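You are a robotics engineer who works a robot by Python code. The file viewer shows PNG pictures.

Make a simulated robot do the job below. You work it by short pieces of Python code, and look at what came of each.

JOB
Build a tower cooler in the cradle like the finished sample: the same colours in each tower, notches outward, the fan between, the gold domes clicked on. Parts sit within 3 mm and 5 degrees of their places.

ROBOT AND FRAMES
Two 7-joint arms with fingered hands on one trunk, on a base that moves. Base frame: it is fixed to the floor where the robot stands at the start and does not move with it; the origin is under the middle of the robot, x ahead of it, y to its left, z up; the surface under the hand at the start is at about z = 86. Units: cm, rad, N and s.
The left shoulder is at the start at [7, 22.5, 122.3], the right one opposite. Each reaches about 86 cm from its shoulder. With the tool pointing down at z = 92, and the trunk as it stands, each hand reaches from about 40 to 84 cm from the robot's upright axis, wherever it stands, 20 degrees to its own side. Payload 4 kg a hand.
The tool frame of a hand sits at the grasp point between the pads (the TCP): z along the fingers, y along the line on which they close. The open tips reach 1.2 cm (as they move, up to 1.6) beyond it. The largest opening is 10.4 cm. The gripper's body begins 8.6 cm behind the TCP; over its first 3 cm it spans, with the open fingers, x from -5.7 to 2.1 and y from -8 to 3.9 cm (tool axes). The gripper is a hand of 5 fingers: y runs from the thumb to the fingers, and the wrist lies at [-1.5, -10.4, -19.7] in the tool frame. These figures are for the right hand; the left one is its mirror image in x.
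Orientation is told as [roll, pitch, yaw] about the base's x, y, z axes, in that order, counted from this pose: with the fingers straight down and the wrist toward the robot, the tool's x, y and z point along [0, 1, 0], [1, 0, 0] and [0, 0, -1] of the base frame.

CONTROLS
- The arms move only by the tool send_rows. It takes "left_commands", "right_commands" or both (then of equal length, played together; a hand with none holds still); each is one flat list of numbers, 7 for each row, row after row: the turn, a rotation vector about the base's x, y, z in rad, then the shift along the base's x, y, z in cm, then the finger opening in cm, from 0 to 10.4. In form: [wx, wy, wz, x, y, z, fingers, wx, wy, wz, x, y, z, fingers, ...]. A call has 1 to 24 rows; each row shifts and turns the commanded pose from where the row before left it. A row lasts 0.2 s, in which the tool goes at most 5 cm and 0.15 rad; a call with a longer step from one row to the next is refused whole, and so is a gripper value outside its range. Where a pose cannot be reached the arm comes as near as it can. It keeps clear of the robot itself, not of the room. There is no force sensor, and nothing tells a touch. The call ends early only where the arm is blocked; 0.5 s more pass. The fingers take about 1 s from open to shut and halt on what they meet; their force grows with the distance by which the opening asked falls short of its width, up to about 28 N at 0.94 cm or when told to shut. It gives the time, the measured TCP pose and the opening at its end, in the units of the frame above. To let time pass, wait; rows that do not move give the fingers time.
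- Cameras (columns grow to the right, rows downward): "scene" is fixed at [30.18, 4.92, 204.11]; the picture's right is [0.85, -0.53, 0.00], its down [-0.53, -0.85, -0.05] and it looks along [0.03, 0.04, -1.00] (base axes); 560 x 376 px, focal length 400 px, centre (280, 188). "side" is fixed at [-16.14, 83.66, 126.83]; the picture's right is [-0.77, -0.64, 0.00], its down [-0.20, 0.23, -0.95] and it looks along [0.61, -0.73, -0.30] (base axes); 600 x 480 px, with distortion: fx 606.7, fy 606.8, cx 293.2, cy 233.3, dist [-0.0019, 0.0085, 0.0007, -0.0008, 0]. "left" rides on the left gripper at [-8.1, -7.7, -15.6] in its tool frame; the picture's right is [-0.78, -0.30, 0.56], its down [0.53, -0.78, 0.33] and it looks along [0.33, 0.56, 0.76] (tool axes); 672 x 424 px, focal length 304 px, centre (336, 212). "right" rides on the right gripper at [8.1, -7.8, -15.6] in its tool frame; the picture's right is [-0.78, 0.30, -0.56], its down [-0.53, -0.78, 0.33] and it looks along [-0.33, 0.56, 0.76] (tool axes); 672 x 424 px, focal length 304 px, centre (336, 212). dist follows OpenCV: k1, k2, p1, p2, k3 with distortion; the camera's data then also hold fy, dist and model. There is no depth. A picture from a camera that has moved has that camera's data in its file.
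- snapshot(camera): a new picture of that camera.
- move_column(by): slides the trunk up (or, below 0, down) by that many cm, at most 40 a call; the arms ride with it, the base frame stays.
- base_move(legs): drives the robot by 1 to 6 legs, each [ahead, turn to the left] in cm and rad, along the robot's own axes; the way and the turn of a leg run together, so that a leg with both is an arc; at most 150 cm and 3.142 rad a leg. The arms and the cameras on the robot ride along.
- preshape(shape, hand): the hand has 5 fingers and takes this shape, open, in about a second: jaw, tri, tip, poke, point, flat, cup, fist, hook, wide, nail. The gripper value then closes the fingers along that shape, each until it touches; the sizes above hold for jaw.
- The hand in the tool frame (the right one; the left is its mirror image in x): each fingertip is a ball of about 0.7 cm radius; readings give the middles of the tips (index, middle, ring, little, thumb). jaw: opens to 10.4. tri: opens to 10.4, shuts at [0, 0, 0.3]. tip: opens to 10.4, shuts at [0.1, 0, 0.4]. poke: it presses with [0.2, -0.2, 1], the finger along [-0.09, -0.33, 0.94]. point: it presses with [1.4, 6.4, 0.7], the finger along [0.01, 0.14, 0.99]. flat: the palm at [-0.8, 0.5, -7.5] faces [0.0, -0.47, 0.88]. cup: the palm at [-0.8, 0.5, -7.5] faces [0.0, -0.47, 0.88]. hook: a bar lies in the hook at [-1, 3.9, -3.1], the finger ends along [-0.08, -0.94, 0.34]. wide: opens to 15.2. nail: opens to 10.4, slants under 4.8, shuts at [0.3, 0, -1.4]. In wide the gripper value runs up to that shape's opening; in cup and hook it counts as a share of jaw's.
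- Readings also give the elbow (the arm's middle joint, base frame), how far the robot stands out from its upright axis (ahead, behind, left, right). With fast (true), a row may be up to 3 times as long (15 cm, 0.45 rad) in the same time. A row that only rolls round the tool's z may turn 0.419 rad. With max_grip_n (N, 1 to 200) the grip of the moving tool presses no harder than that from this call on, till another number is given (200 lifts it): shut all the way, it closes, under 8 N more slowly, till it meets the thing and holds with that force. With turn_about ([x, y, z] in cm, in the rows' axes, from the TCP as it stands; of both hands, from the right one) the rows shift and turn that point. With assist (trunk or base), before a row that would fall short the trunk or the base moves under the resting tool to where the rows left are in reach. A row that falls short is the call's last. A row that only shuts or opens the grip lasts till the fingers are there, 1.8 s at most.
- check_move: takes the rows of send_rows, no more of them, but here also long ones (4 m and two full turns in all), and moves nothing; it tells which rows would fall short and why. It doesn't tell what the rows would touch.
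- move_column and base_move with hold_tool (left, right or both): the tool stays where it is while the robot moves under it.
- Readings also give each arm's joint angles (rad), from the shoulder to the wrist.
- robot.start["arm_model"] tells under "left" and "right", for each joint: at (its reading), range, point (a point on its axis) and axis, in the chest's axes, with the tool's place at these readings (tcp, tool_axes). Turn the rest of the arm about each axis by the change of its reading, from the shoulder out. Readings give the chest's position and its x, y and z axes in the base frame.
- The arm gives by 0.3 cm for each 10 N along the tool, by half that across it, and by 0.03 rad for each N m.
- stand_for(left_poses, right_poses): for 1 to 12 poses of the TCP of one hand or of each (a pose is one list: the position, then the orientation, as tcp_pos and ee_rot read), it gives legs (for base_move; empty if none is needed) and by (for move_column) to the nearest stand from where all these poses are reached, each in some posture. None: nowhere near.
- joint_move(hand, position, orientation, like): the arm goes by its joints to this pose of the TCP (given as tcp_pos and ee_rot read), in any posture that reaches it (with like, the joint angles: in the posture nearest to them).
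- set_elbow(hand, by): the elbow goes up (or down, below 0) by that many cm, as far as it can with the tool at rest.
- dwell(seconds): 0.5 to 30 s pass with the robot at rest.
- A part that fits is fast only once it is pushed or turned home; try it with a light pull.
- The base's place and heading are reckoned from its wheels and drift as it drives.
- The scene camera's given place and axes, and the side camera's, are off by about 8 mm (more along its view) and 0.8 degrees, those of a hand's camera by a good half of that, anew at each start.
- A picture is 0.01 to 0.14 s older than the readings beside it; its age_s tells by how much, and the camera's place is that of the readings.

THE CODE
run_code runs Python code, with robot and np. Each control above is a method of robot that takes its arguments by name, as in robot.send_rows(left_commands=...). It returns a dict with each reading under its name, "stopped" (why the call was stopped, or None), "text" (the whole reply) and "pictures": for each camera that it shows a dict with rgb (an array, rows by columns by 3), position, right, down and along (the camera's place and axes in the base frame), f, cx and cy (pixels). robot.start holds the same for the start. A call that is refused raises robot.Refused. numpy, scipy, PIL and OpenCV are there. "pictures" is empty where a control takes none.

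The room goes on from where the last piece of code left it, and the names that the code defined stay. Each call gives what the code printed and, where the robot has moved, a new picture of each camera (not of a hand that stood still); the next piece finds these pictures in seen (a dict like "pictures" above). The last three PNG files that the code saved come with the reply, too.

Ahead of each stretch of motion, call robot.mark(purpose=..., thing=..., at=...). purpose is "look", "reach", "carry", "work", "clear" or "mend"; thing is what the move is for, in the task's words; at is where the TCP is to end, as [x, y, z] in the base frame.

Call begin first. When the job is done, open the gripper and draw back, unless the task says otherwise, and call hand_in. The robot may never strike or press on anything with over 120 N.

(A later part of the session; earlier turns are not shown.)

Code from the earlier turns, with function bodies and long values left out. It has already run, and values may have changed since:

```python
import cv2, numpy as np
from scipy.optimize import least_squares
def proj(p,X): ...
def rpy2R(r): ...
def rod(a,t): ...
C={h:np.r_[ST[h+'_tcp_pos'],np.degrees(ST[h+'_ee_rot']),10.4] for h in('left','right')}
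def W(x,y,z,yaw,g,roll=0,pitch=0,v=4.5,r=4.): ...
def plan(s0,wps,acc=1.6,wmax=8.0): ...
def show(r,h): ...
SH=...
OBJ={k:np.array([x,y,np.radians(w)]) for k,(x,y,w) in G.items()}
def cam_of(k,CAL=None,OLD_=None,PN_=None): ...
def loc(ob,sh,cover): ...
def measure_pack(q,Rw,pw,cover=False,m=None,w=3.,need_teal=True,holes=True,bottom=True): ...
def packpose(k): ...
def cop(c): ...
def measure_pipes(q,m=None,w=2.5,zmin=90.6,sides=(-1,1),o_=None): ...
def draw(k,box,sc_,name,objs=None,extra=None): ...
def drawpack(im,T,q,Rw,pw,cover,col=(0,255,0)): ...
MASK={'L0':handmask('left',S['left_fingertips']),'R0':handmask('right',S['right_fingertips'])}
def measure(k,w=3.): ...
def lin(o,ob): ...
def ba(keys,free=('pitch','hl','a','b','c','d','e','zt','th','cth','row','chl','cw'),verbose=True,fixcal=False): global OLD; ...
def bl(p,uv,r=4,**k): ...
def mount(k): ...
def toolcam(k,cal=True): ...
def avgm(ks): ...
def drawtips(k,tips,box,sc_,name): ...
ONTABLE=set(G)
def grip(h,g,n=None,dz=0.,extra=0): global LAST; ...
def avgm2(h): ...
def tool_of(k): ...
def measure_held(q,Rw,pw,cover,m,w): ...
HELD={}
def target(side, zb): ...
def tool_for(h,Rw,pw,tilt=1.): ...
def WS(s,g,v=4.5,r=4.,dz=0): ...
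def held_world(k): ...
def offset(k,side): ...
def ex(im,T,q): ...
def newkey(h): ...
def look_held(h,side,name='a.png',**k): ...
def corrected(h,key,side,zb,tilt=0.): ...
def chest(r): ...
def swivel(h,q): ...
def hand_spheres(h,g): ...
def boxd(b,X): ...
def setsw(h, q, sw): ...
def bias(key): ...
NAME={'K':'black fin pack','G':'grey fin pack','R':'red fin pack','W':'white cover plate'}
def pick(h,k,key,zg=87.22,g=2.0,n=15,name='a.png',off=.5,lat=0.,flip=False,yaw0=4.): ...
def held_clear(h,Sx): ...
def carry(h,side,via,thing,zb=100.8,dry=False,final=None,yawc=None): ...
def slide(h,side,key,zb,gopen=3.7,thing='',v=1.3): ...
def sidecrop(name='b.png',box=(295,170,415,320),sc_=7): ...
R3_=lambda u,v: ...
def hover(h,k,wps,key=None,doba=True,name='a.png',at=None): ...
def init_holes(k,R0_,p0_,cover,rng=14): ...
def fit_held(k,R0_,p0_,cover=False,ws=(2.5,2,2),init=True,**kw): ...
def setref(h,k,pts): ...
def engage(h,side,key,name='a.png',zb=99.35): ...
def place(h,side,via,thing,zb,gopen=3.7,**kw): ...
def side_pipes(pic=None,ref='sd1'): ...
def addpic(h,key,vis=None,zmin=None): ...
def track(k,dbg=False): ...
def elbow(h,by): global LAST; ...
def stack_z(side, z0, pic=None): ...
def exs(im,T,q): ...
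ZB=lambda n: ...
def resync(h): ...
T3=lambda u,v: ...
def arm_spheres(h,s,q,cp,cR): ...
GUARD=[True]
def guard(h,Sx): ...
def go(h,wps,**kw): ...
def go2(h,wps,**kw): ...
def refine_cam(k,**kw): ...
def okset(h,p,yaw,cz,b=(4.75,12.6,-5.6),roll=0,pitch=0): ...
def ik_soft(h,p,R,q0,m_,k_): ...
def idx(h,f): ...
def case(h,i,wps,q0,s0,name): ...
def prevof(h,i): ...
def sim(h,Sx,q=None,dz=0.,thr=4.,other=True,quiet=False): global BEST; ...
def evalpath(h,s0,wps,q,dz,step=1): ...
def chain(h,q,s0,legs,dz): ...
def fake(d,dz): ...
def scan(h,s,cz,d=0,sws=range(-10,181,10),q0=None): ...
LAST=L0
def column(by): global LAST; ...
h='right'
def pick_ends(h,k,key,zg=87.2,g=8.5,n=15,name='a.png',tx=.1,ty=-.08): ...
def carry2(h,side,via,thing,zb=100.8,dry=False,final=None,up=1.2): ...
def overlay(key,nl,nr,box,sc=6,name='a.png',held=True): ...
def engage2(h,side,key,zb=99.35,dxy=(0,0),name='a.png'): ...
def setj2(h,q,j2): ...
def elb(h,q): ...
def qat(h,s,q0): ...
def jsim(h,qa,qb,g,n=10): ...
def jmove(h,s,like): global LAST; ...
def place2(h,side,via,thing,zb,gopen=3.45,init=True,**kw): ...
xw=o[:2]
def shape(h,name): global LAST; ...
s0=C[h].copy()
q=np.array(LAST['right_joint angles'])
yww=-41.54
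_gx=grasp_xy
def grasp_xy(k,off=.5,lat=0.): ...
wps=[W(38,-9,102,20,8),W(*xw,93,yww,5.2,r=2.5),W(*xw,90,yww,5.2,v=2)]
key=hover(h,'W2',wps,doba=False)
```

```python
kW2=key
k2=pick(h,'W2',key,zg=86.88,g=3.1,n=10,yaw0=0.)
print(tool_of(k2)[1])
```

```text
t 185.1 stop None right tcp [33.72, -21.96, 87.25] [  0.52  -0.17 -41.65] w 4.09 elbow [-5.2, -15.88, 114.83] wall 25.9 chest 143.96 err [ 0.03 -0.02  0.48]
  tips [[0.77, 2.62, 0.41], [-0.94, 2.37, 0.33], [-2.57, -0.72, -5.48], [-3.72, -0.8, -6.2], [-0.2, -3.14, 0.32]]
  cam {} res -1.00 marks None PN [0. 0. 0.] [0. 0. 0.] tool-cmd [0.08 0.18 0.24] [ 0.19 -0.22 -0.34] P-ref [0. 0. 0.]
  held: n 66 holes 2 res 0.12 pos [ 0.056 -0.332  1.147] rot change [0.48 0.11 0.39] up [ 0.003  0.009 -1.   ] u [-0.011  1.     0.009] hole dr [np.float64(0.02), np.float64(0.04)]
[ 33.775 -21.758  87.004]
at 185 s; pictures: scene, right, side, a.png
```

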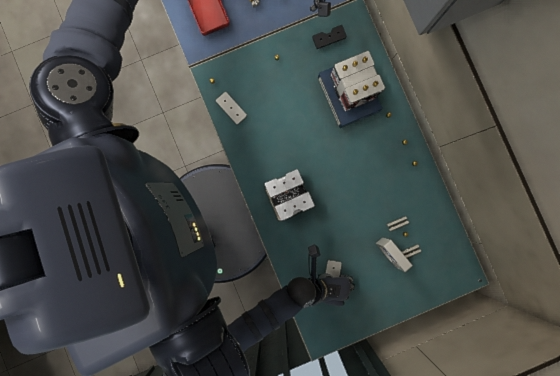

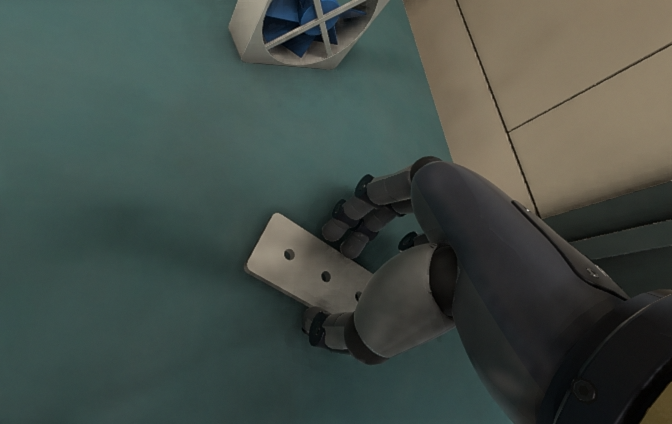

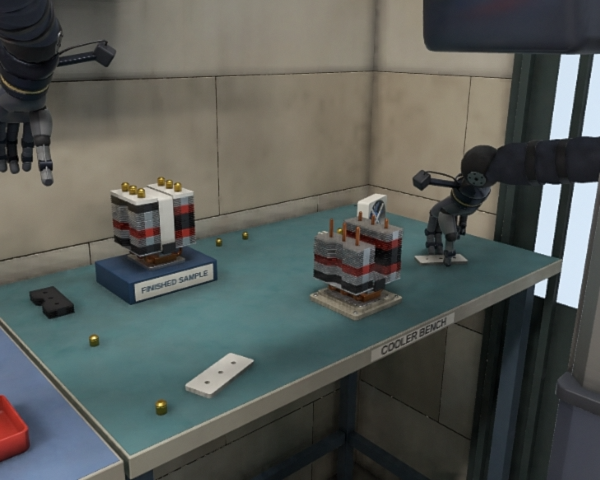

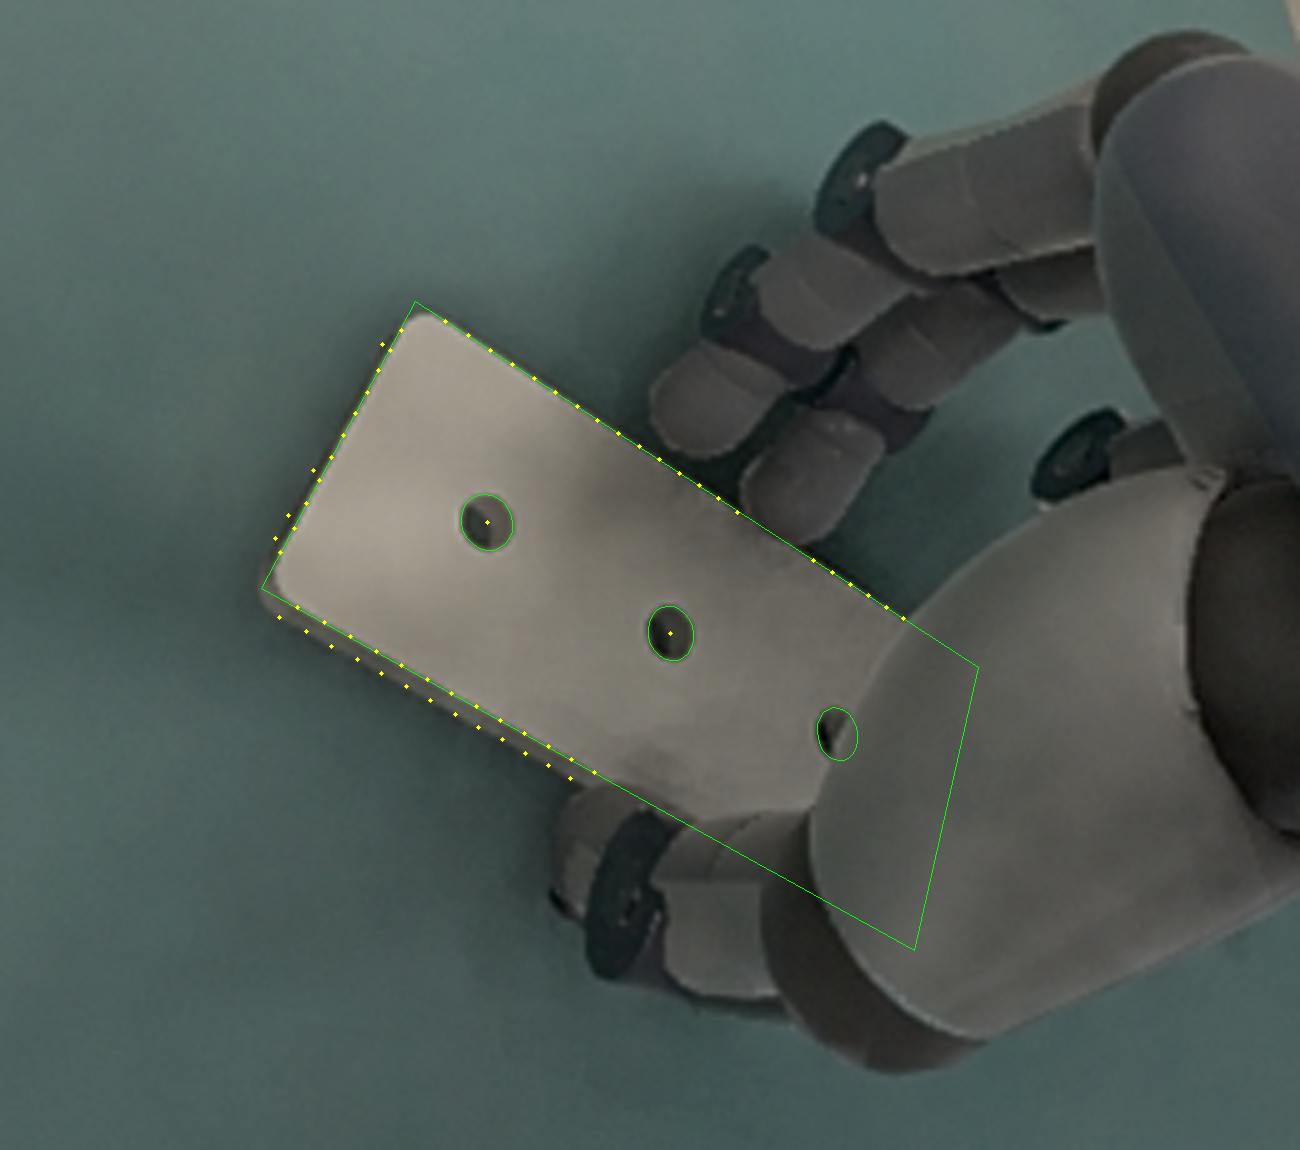

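```python
r=grip(h,2.7,n=10,dz=.22)
k2=newkey(h);addpic(h,k2);RT,pT=refine_cam(k2);fit_held(k2,*HELD[h],sz=.15,st=1.5,name='a.png',ws=(4,2.5,2));print(pT,held_world(k2)[1])
```

```text
t 186.0 stop None right tcp [33.69, -21.94, 87.17] [  0.23   0.23 -41.65] w 3.64 elbow [-5.23, -15.92, 115.06] wall 25.9 chest 144.01 err [-0.   -0.    0.18]
  tips [[0.95, 2.17, 0.28], [-0.83, 2.19, 0.41], [-2.59, -0.71, -5.65], [-3.62, -0.76, -6.16], [-0.05, -2.79, 0.27]]
  cam {} res -1.00 marks None PN [0. 0. 0.] [0. 0. 0.] tool-cmd [-0.05  0.09  0.09] [ 0.1   0.   -0.32] P-ref [0. 0. 0.]
  held: n 55 holes 2 res 0.08 pos [ 0.133 -0.292  1.151] rot change [-0.2   0.17  0.72] up [-0.     0.006 -1.   ] u [-0.024  1.     0.006] hole dr [np.float64(0.04), np.float64(0.04)]
[ 33.64  -21.853  87.081] [ 33.51  -21.558  85.93 ]
at 186 s; pictures: scene, right, side, a.png
```

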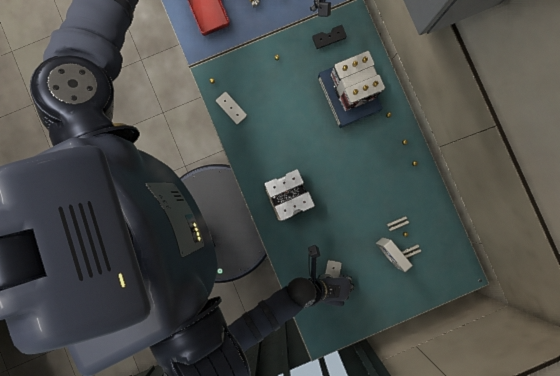

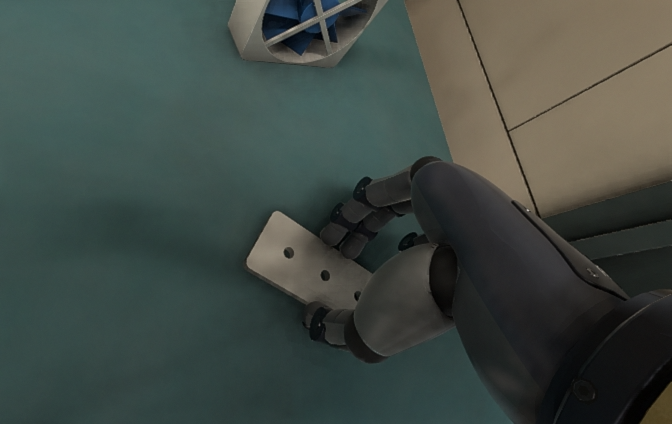

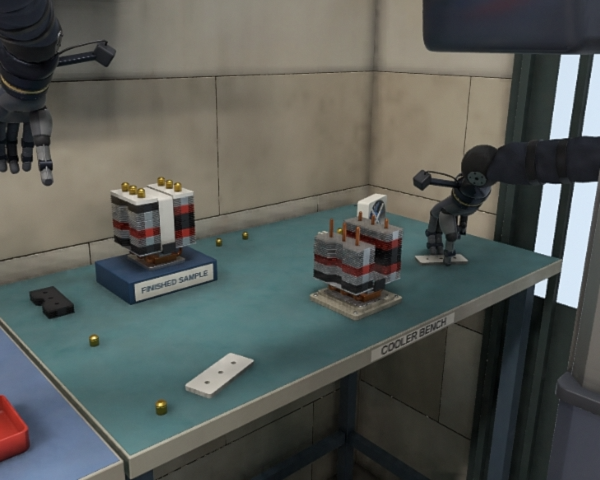

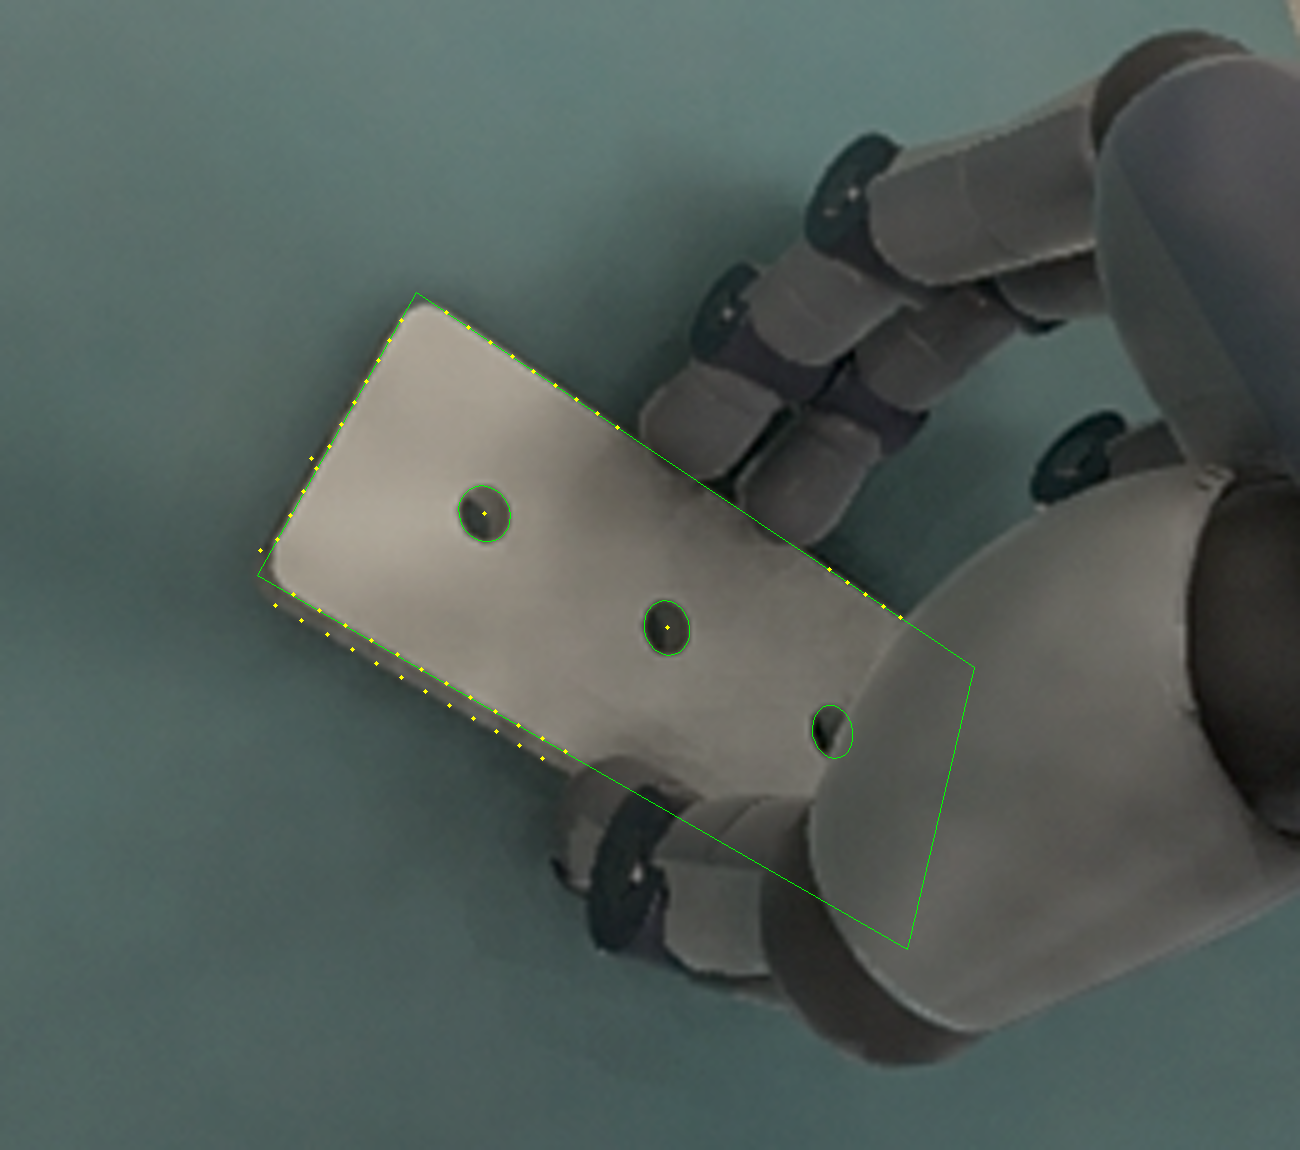

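```python
robot.mark(purpose='carry',thing=NAME['W'],at=[35.,2.1,99.7])
s0=C[h].copy();g=s0[6]
go(h,[WS(s0,g,dz=2.5,v=.8)],acc=.6);print(LAST['right_fingertips'])
k2=newkey(h);addpic(h,k2);RT,pT=refine_cam(k2);fit_held(k2,*HELD[h],sz=.3,st=3,name='a.png',ws=(4,2.5,2));print(pT,held_world(k2)[1])
```

```text
t 187.4 stop None right tcp [33.75, -21.96, 89.71] [  0.11  -0.11 -41.71] w 2.73 elbow [-5.62, -16.17, 114.97] wall 25.6 chest 144.02 err [ 0.06 -0.02  0.22]
[[0.84, 2.16, 0.36], [-0.93, 2.03, 0.38], [-2.5, -0.66, -5.46], [-3.68, -0.83, -6.18], [0.0, -2.12, 0.38]]
  cam {} res -1.00 marks None PN [0. 0. 0.] [0. 0. 0.] tool-cmd [0.01 0.04 0.17] [ 0.07 -0.05 -0.36] P-ref [0. 0. 0.]
  holes weak [np.float32(0.39996967), np.float32(-0.009090563)]
  held: n 7 holes 0 res 0.91 pos [ 0.193 -0.437  0.947] rot change [-2.6   1.09  3.32] up [-0.018 -0.04  -0.999] u [-0.082  0.996 -0.039] hole dr []
[ 33.705 -21.9    89.656] [ 33.508 -21.464  88.71 ]
at 187 s; pictures: scene, right, side, a.png
```

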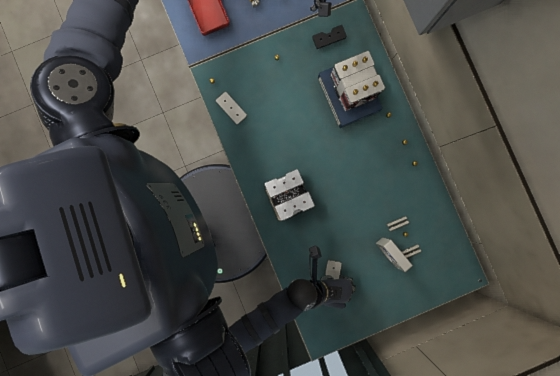

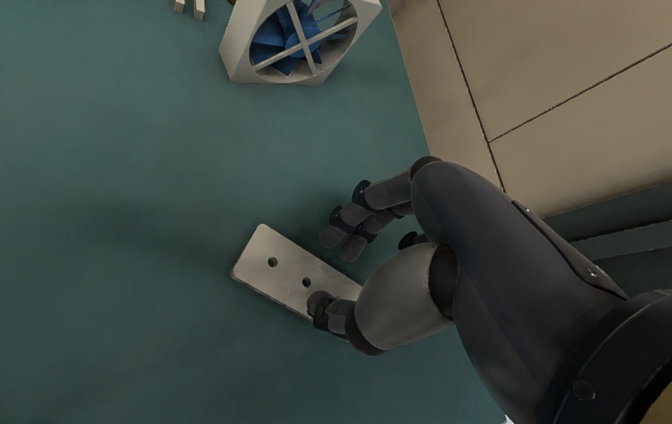

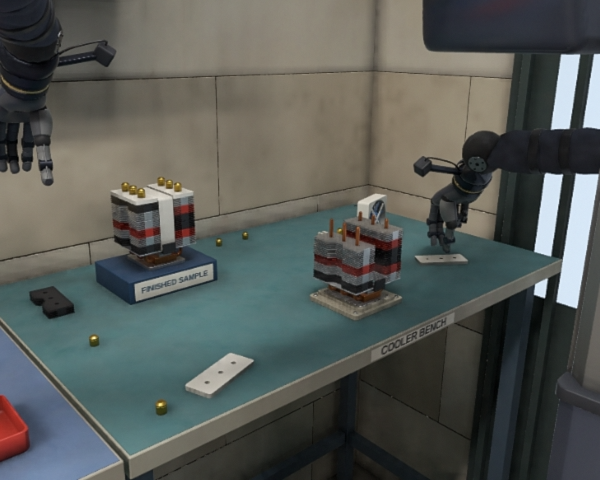

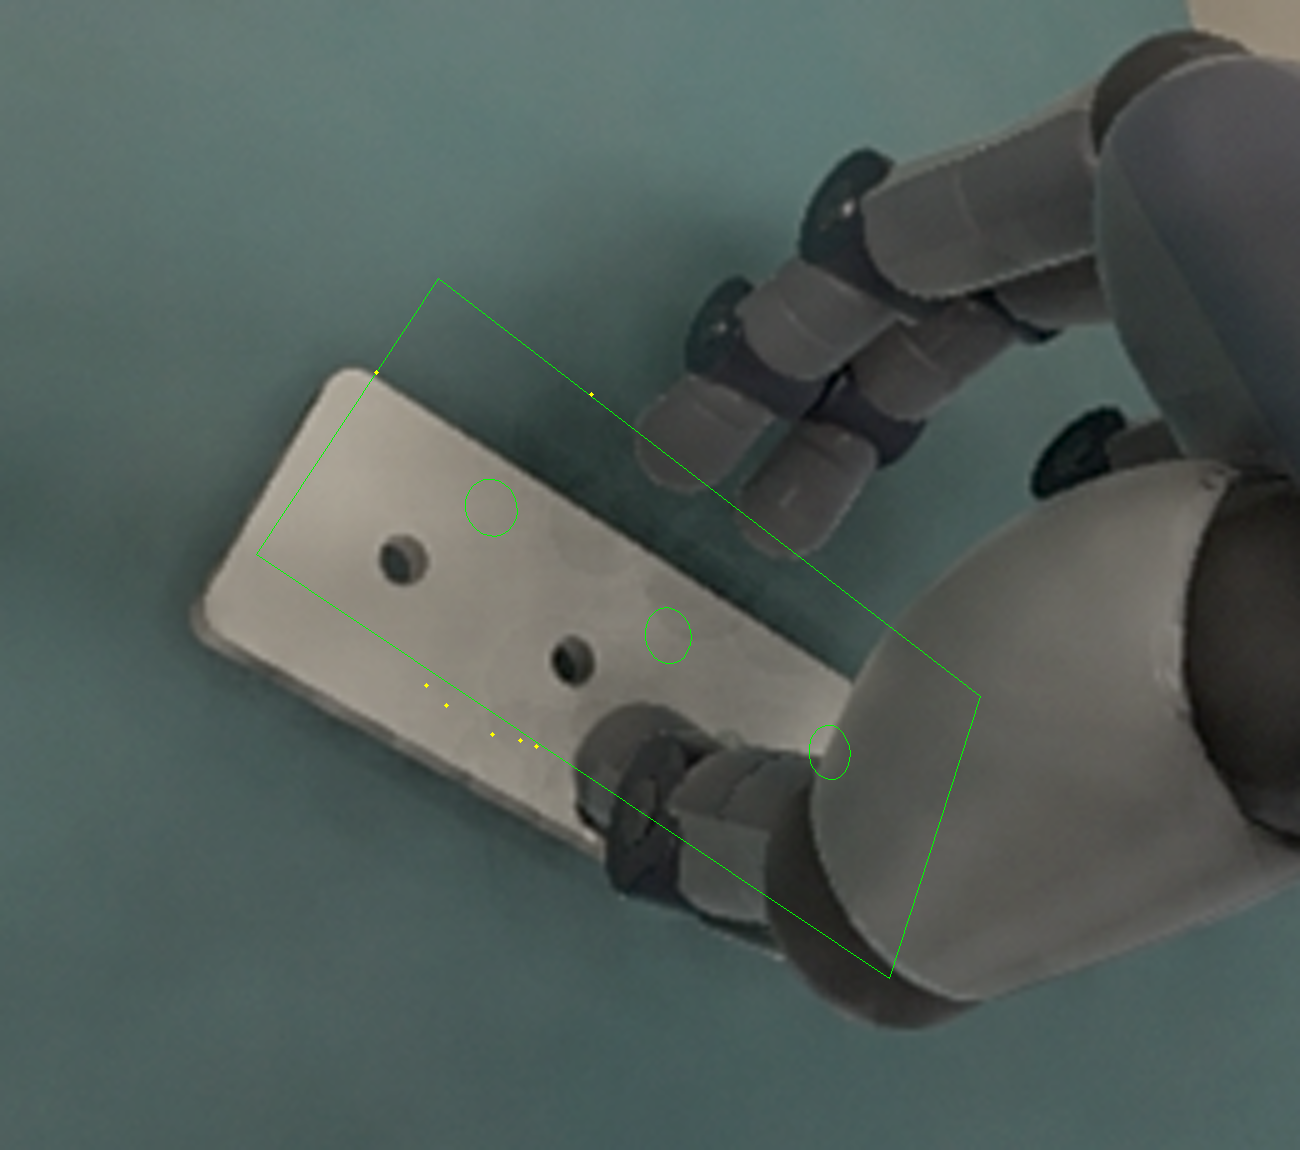

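```python
robot.mark(purpose='mend',thing=NAME['W'],at=[*map(float,xw),86.])
shape(h,'nail')
r=grip(h,4.8)
ONTABLE.add('W2')
key=newkey(h);addpic(h,key)
def refit_obj(key,k,ws=(6,3,2)):
    q=cam_of(key)
    for w in ws:
        ob=measure_pack(q,*packpose(k),cover=k[0]=='W',m=MASK.get(key),w=w);Lc=np.array([loc(o,SH,k[0]=='W') for o in ob]);uv,n,sg=[np.array([o[j] for o in ob]) for j in(4,5,6)]
        def rr(x): return((proj(q,np.r_[x[:2],SH['zt']]+Lc@rod([0,0,1.],x[2]).T)-uv)*n).sum(1)/sg
        OBJ[k]=least_squares(rr,OBJ[k],loss='soft_l1').x
    print('  ',k,OBJ[k],np.degrees(OBJ[k][2]).round(2),len(ob),'res %.2f'%np.median(np.abs(rr(OBJ[k]))))
refit_obj(key,'W2')
draw(key,(200,140,460,400),5,'a.png',objs=['W2']);sidecrop('b.png',(395,190,495,280),10);print(bias(key))
```

```text
t 188.3 stop None right tcp [33.76, -21.97, 89.7] [  0.11  -0.11 -41.71] w 9.01 elbow [-5.62, -16.17, 114.97] wall 25.6 chest 144.02 err [ 0.07 -0.03  0.21]
  tips [[0.11, 5.78, 0.31], [-0.86, -0.33, -4.61], [-2.5, -0.66, -5.46], [-3.68, -0.83, -6.18], [-0.01, -5.79, 0.2]]
 t 190.0 stop None right tcp [33.76, -21.96, 89.7] [  0.11  -0.11 -41.71] w 4.62 elbow [-5.62, -16.17, 114.97] wall 25.6 chest 144.02 err [ 0.07 -0.02  0.21]
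  tips [[0.09, 2.84, -1.28], [-0.92, -0.5, -4.8], [-2.55, -0.76, -5.59], [-3.57, -0.8, -6.22], [0.04, -3.04, -1.31]]
   W2 [ 33.523 -21.729  -0.749] -42.94 25 res 0.74
(array([0.017, 0.039, 0.158]), array([ 0.077, -0.05 , -0.352]))
at 190 s; pictures: scene, right, side, a.png, b.png
```

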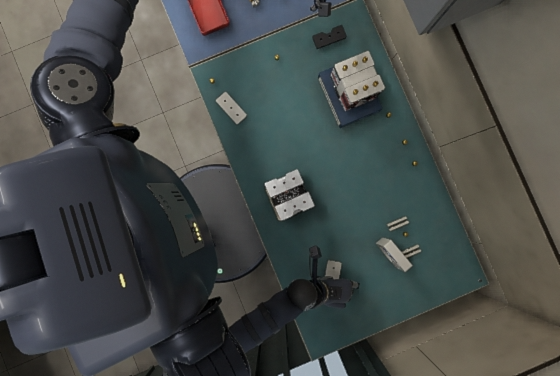

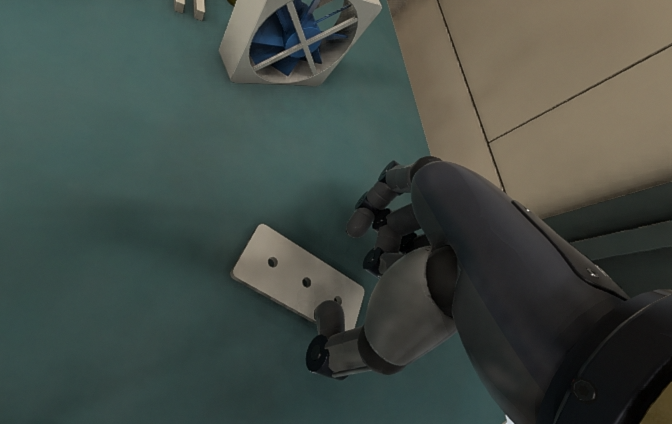

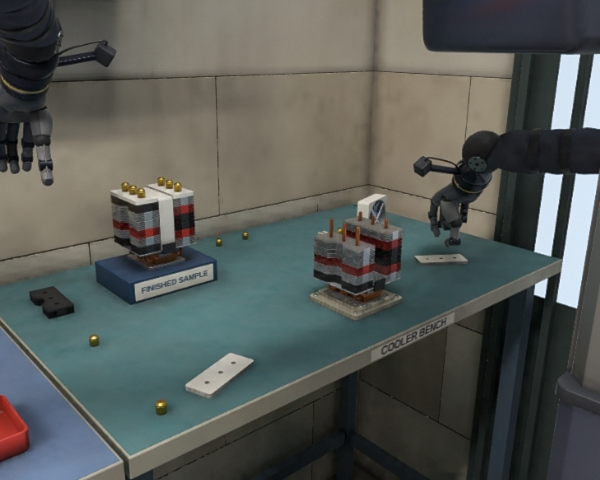

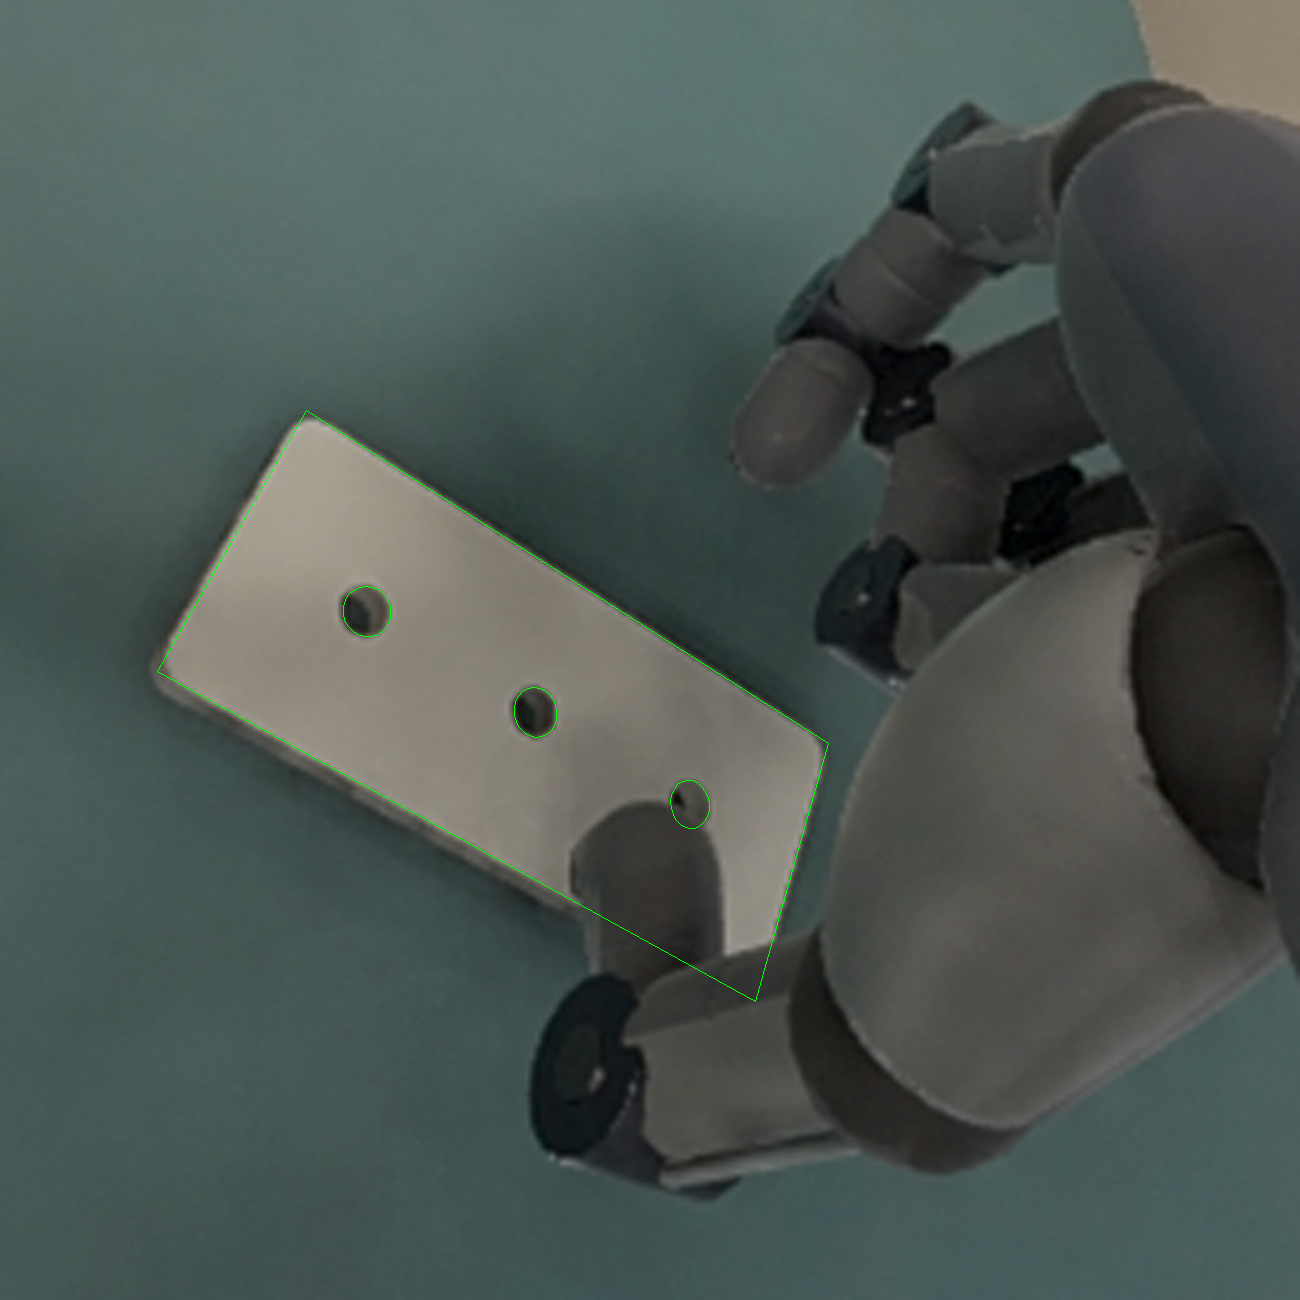

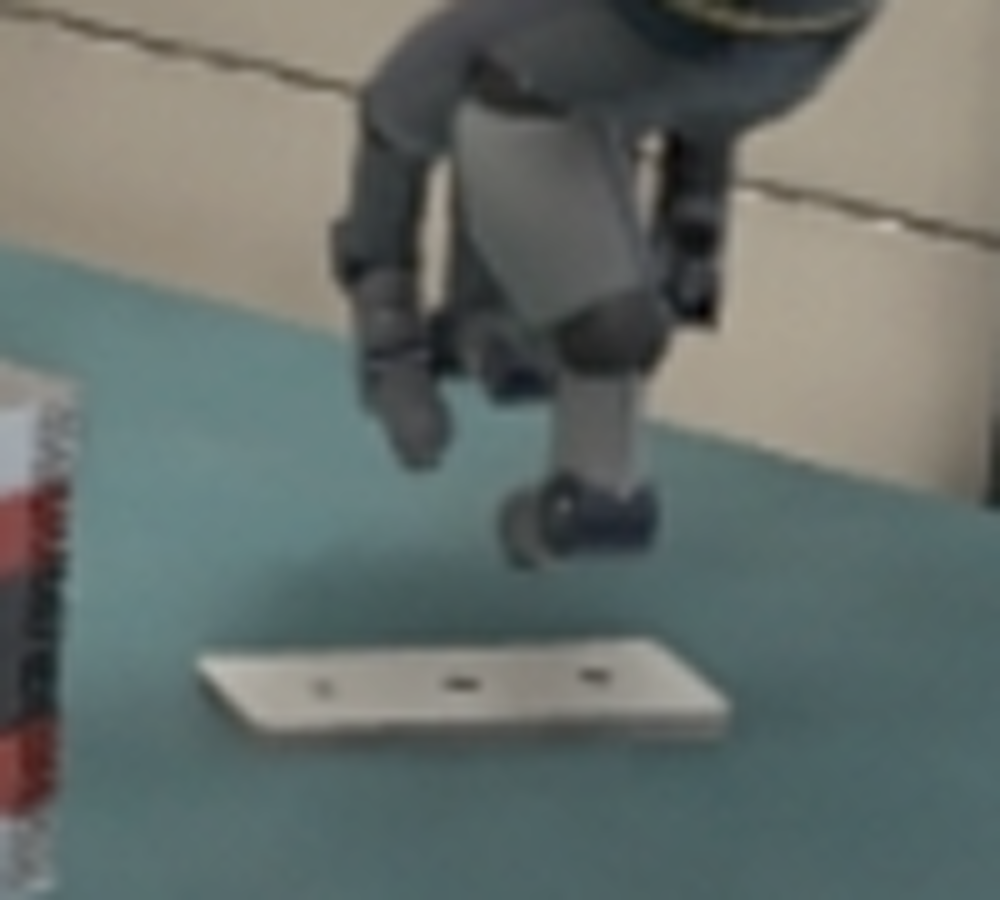

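```python
def pick_nail(h,k,key,zg=85.33,n=5,name='a.png',mark='reach'):
    b,br=bias(key);o=OBJ[k];yw=np.degrees(o[2]);yw=C[h][5]+(yw-C[h][5]+90)%180-90;R_=rpy2R(np.radians([0,0,yw]))
    t=np.array(LAST[h+'_fingertips']);m=(t[0]+t[4])/2;m[0]=.06*(1 if h=='right' else -1)
    xy=o[:2]-(R_@[m[0],m[1],0])[:2];s=np.r_[xy-b[:2],zg-b[2],0,0,yw-br[2]];g0=C[h][6]
    robot.mark(purpose=mark,thing=NAME[k[0]],at=[*map(float,s[:3])])
    r=go2(h,[WS(s,g0,v=2.5,dz=1.6,r=.8),WS(s,g0,v=.7)],tail=0.,n=n);print('  tips',r[h+'_fingertips'])
    ONTABLE.discard(k);k2=newkey(h);addpic(h,k2);RT,pT=refine_cam(k2);Rw,pw=packpose(k);print('  tool',pT,'expect',RT.T@(pw-pT))
    if (RT.T@Rw)[1,0]<0: Rw=Rw@rod([0,0,1.],np.pi)
    fit_held(k2,RT.T@Rw,RT.T@(pw-pT),cover=True,sz=.1,st=1.,name=name,ws=(4,2.5,2),box=BX2[h]);return k2
BX2={'right':(210,140,450,390),'left':(222,140,462,390)}
k2=pick_nail(h,'W2',key,mark='mend');sidecrop('b.png',(395,200,495,290),10)
```

```text
t 192.3 stop None right tcp [33.54, -22.2, 85.23] [  0.17  -0.06 -42.51] w 3.67 elbow [-4.55, -16.25, 114.4] wall 25.7 chest 144.0 err [ 0.   -0.32  0.06]
  tips [[0.26, 2.51, -1.51], [-0.9, -0.35, -4.91], [-2.53, -0.73, -5.81], [-3.6, -0.81, -6.28], [0.11, -2.66, -1.49]]
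  cam {} res -1.00 marks None PN [0. 0. 0.] [0. 0. 0.] tool-cmd [-0.01 -0.17 -0.05] [0.   0.04 0.1 ] P-ref [0. 0. 0.]
  tool [ 33.531 -22.054  85.119] expect [ 0.233 -0.226 -0.787]
  held: n 63 holes 2 res 0.12 pos [ 0.354 -0.055 -0.728] rot change [0.37 0.16 0.78] up [-0.003  0.006 -1.   ] u [0.014 1.    0.006] hole dr [np.float64(0.09), np.float64(0.07)]
at 192 s; pictures: scene, right, side, a.png, b.png
```

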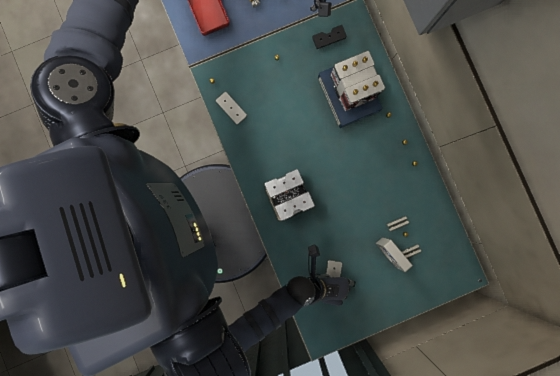

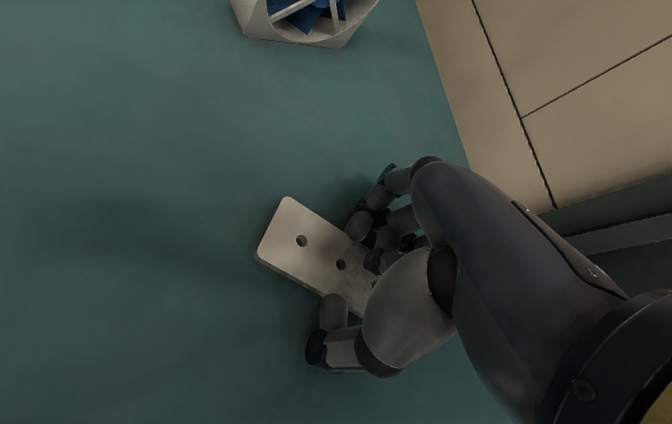

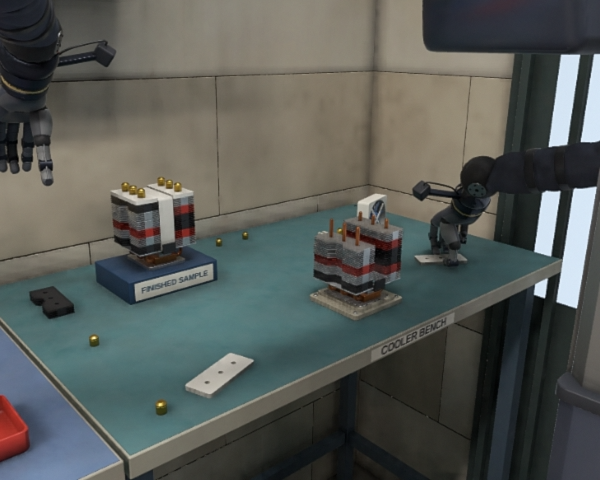

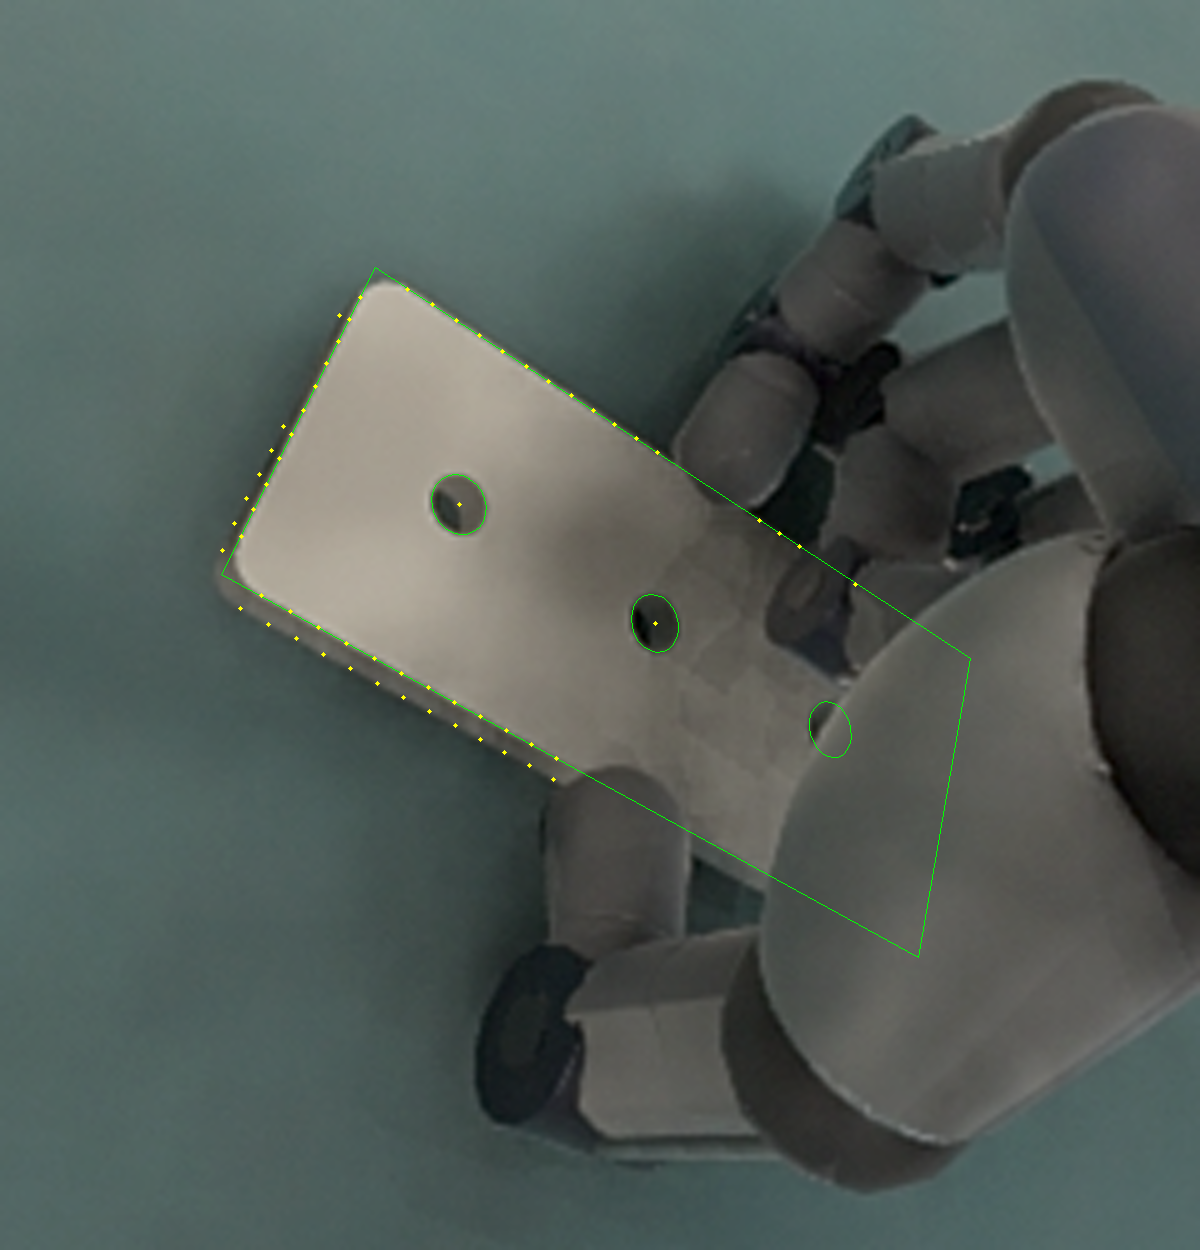

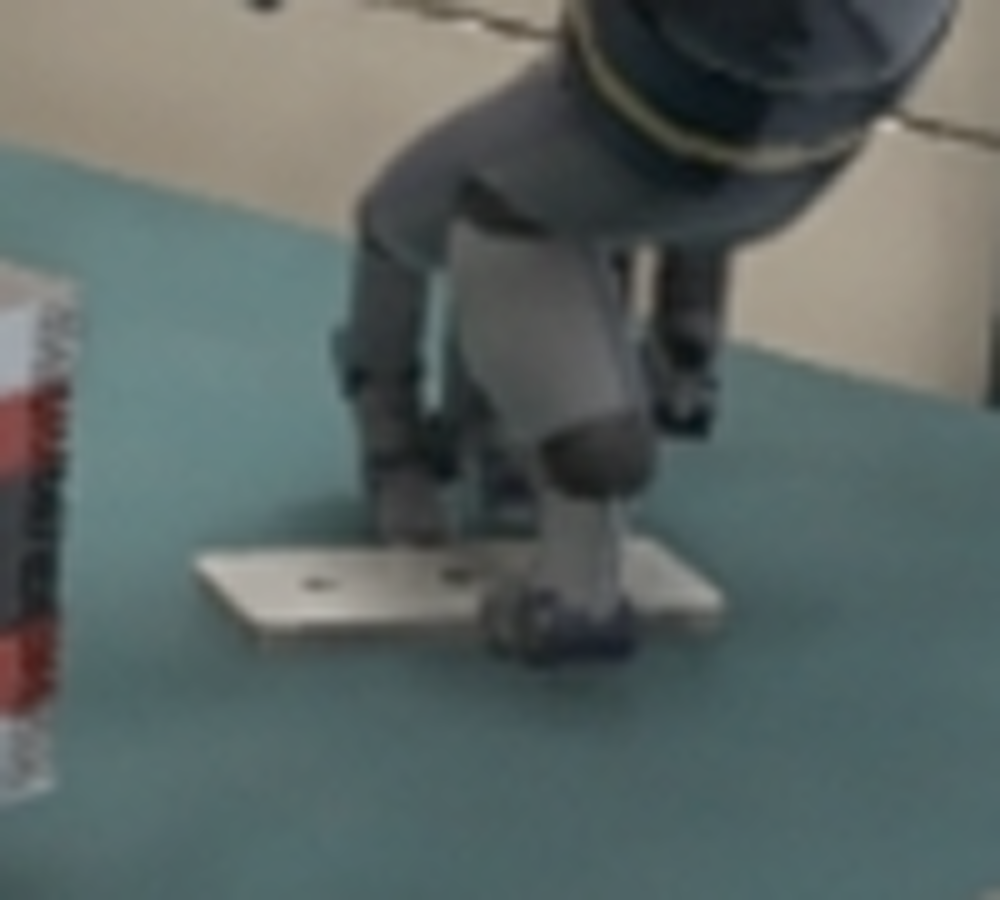

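```python
robot.mark(purpose='carry',thing=NAME['W'],at=[35.,2.1,98.])
s0=C[h].copy();g=s0[6]
go(h,[WS(s0,g,dz=3,v=.8)],acc=.6);print(LAST['right_fingertips'])
k2=newkey(h);addpic(h,k2);RT,pT=refine_cam(k2);fit_held(k2,*HELD[h],sz=.3,st=3,name='a.png',ws=(4,2.5,2),box=BX2[h]);print(pT,held_world(k2)[1]);sidecrop('b.png',(395,190,495,280),10)
```

```text
t 193.8 stop None right tcp [33.59, -21.94, 88.28] [  0.17   0.06 -42.51] w 3.45 elbow [-5.17, -16.48, 114.86] wall 25.3 chest 144.0 err [ 0.05 -0.06  0.11]
[[0.22, 2.4, -1.26], [-0.88, -0.21, -5.66], [-2.51, -0.53, -6.41], [-3.66, -0.59, -6.93], [0.11, -2.66, -1.49]]
  cam {} res -1.00 marks None PN [0. 0. 0.] [0. 0. 0.] tool-cmd [-0.15 -0.03  0.02] [ 0.06  0.03 -0.  ] P-ref [0. 0. 0.]
  held: n 70 holes 2 res 0.16 pos [ 0.362 -0.016 -0.567] rot change [ 1.33 -1.46  0.48] up [ 0.022  0.029 -0.999] u [0.019 0.999 0.03 ] hole dr [np.float64(-0.19), np.float64(0.06)]
[ 33.383 -21.91   88.189] [ 33.617 -21.633  88.756]
at 194 s; pictures: scene, right, side, a.png, b.png
```

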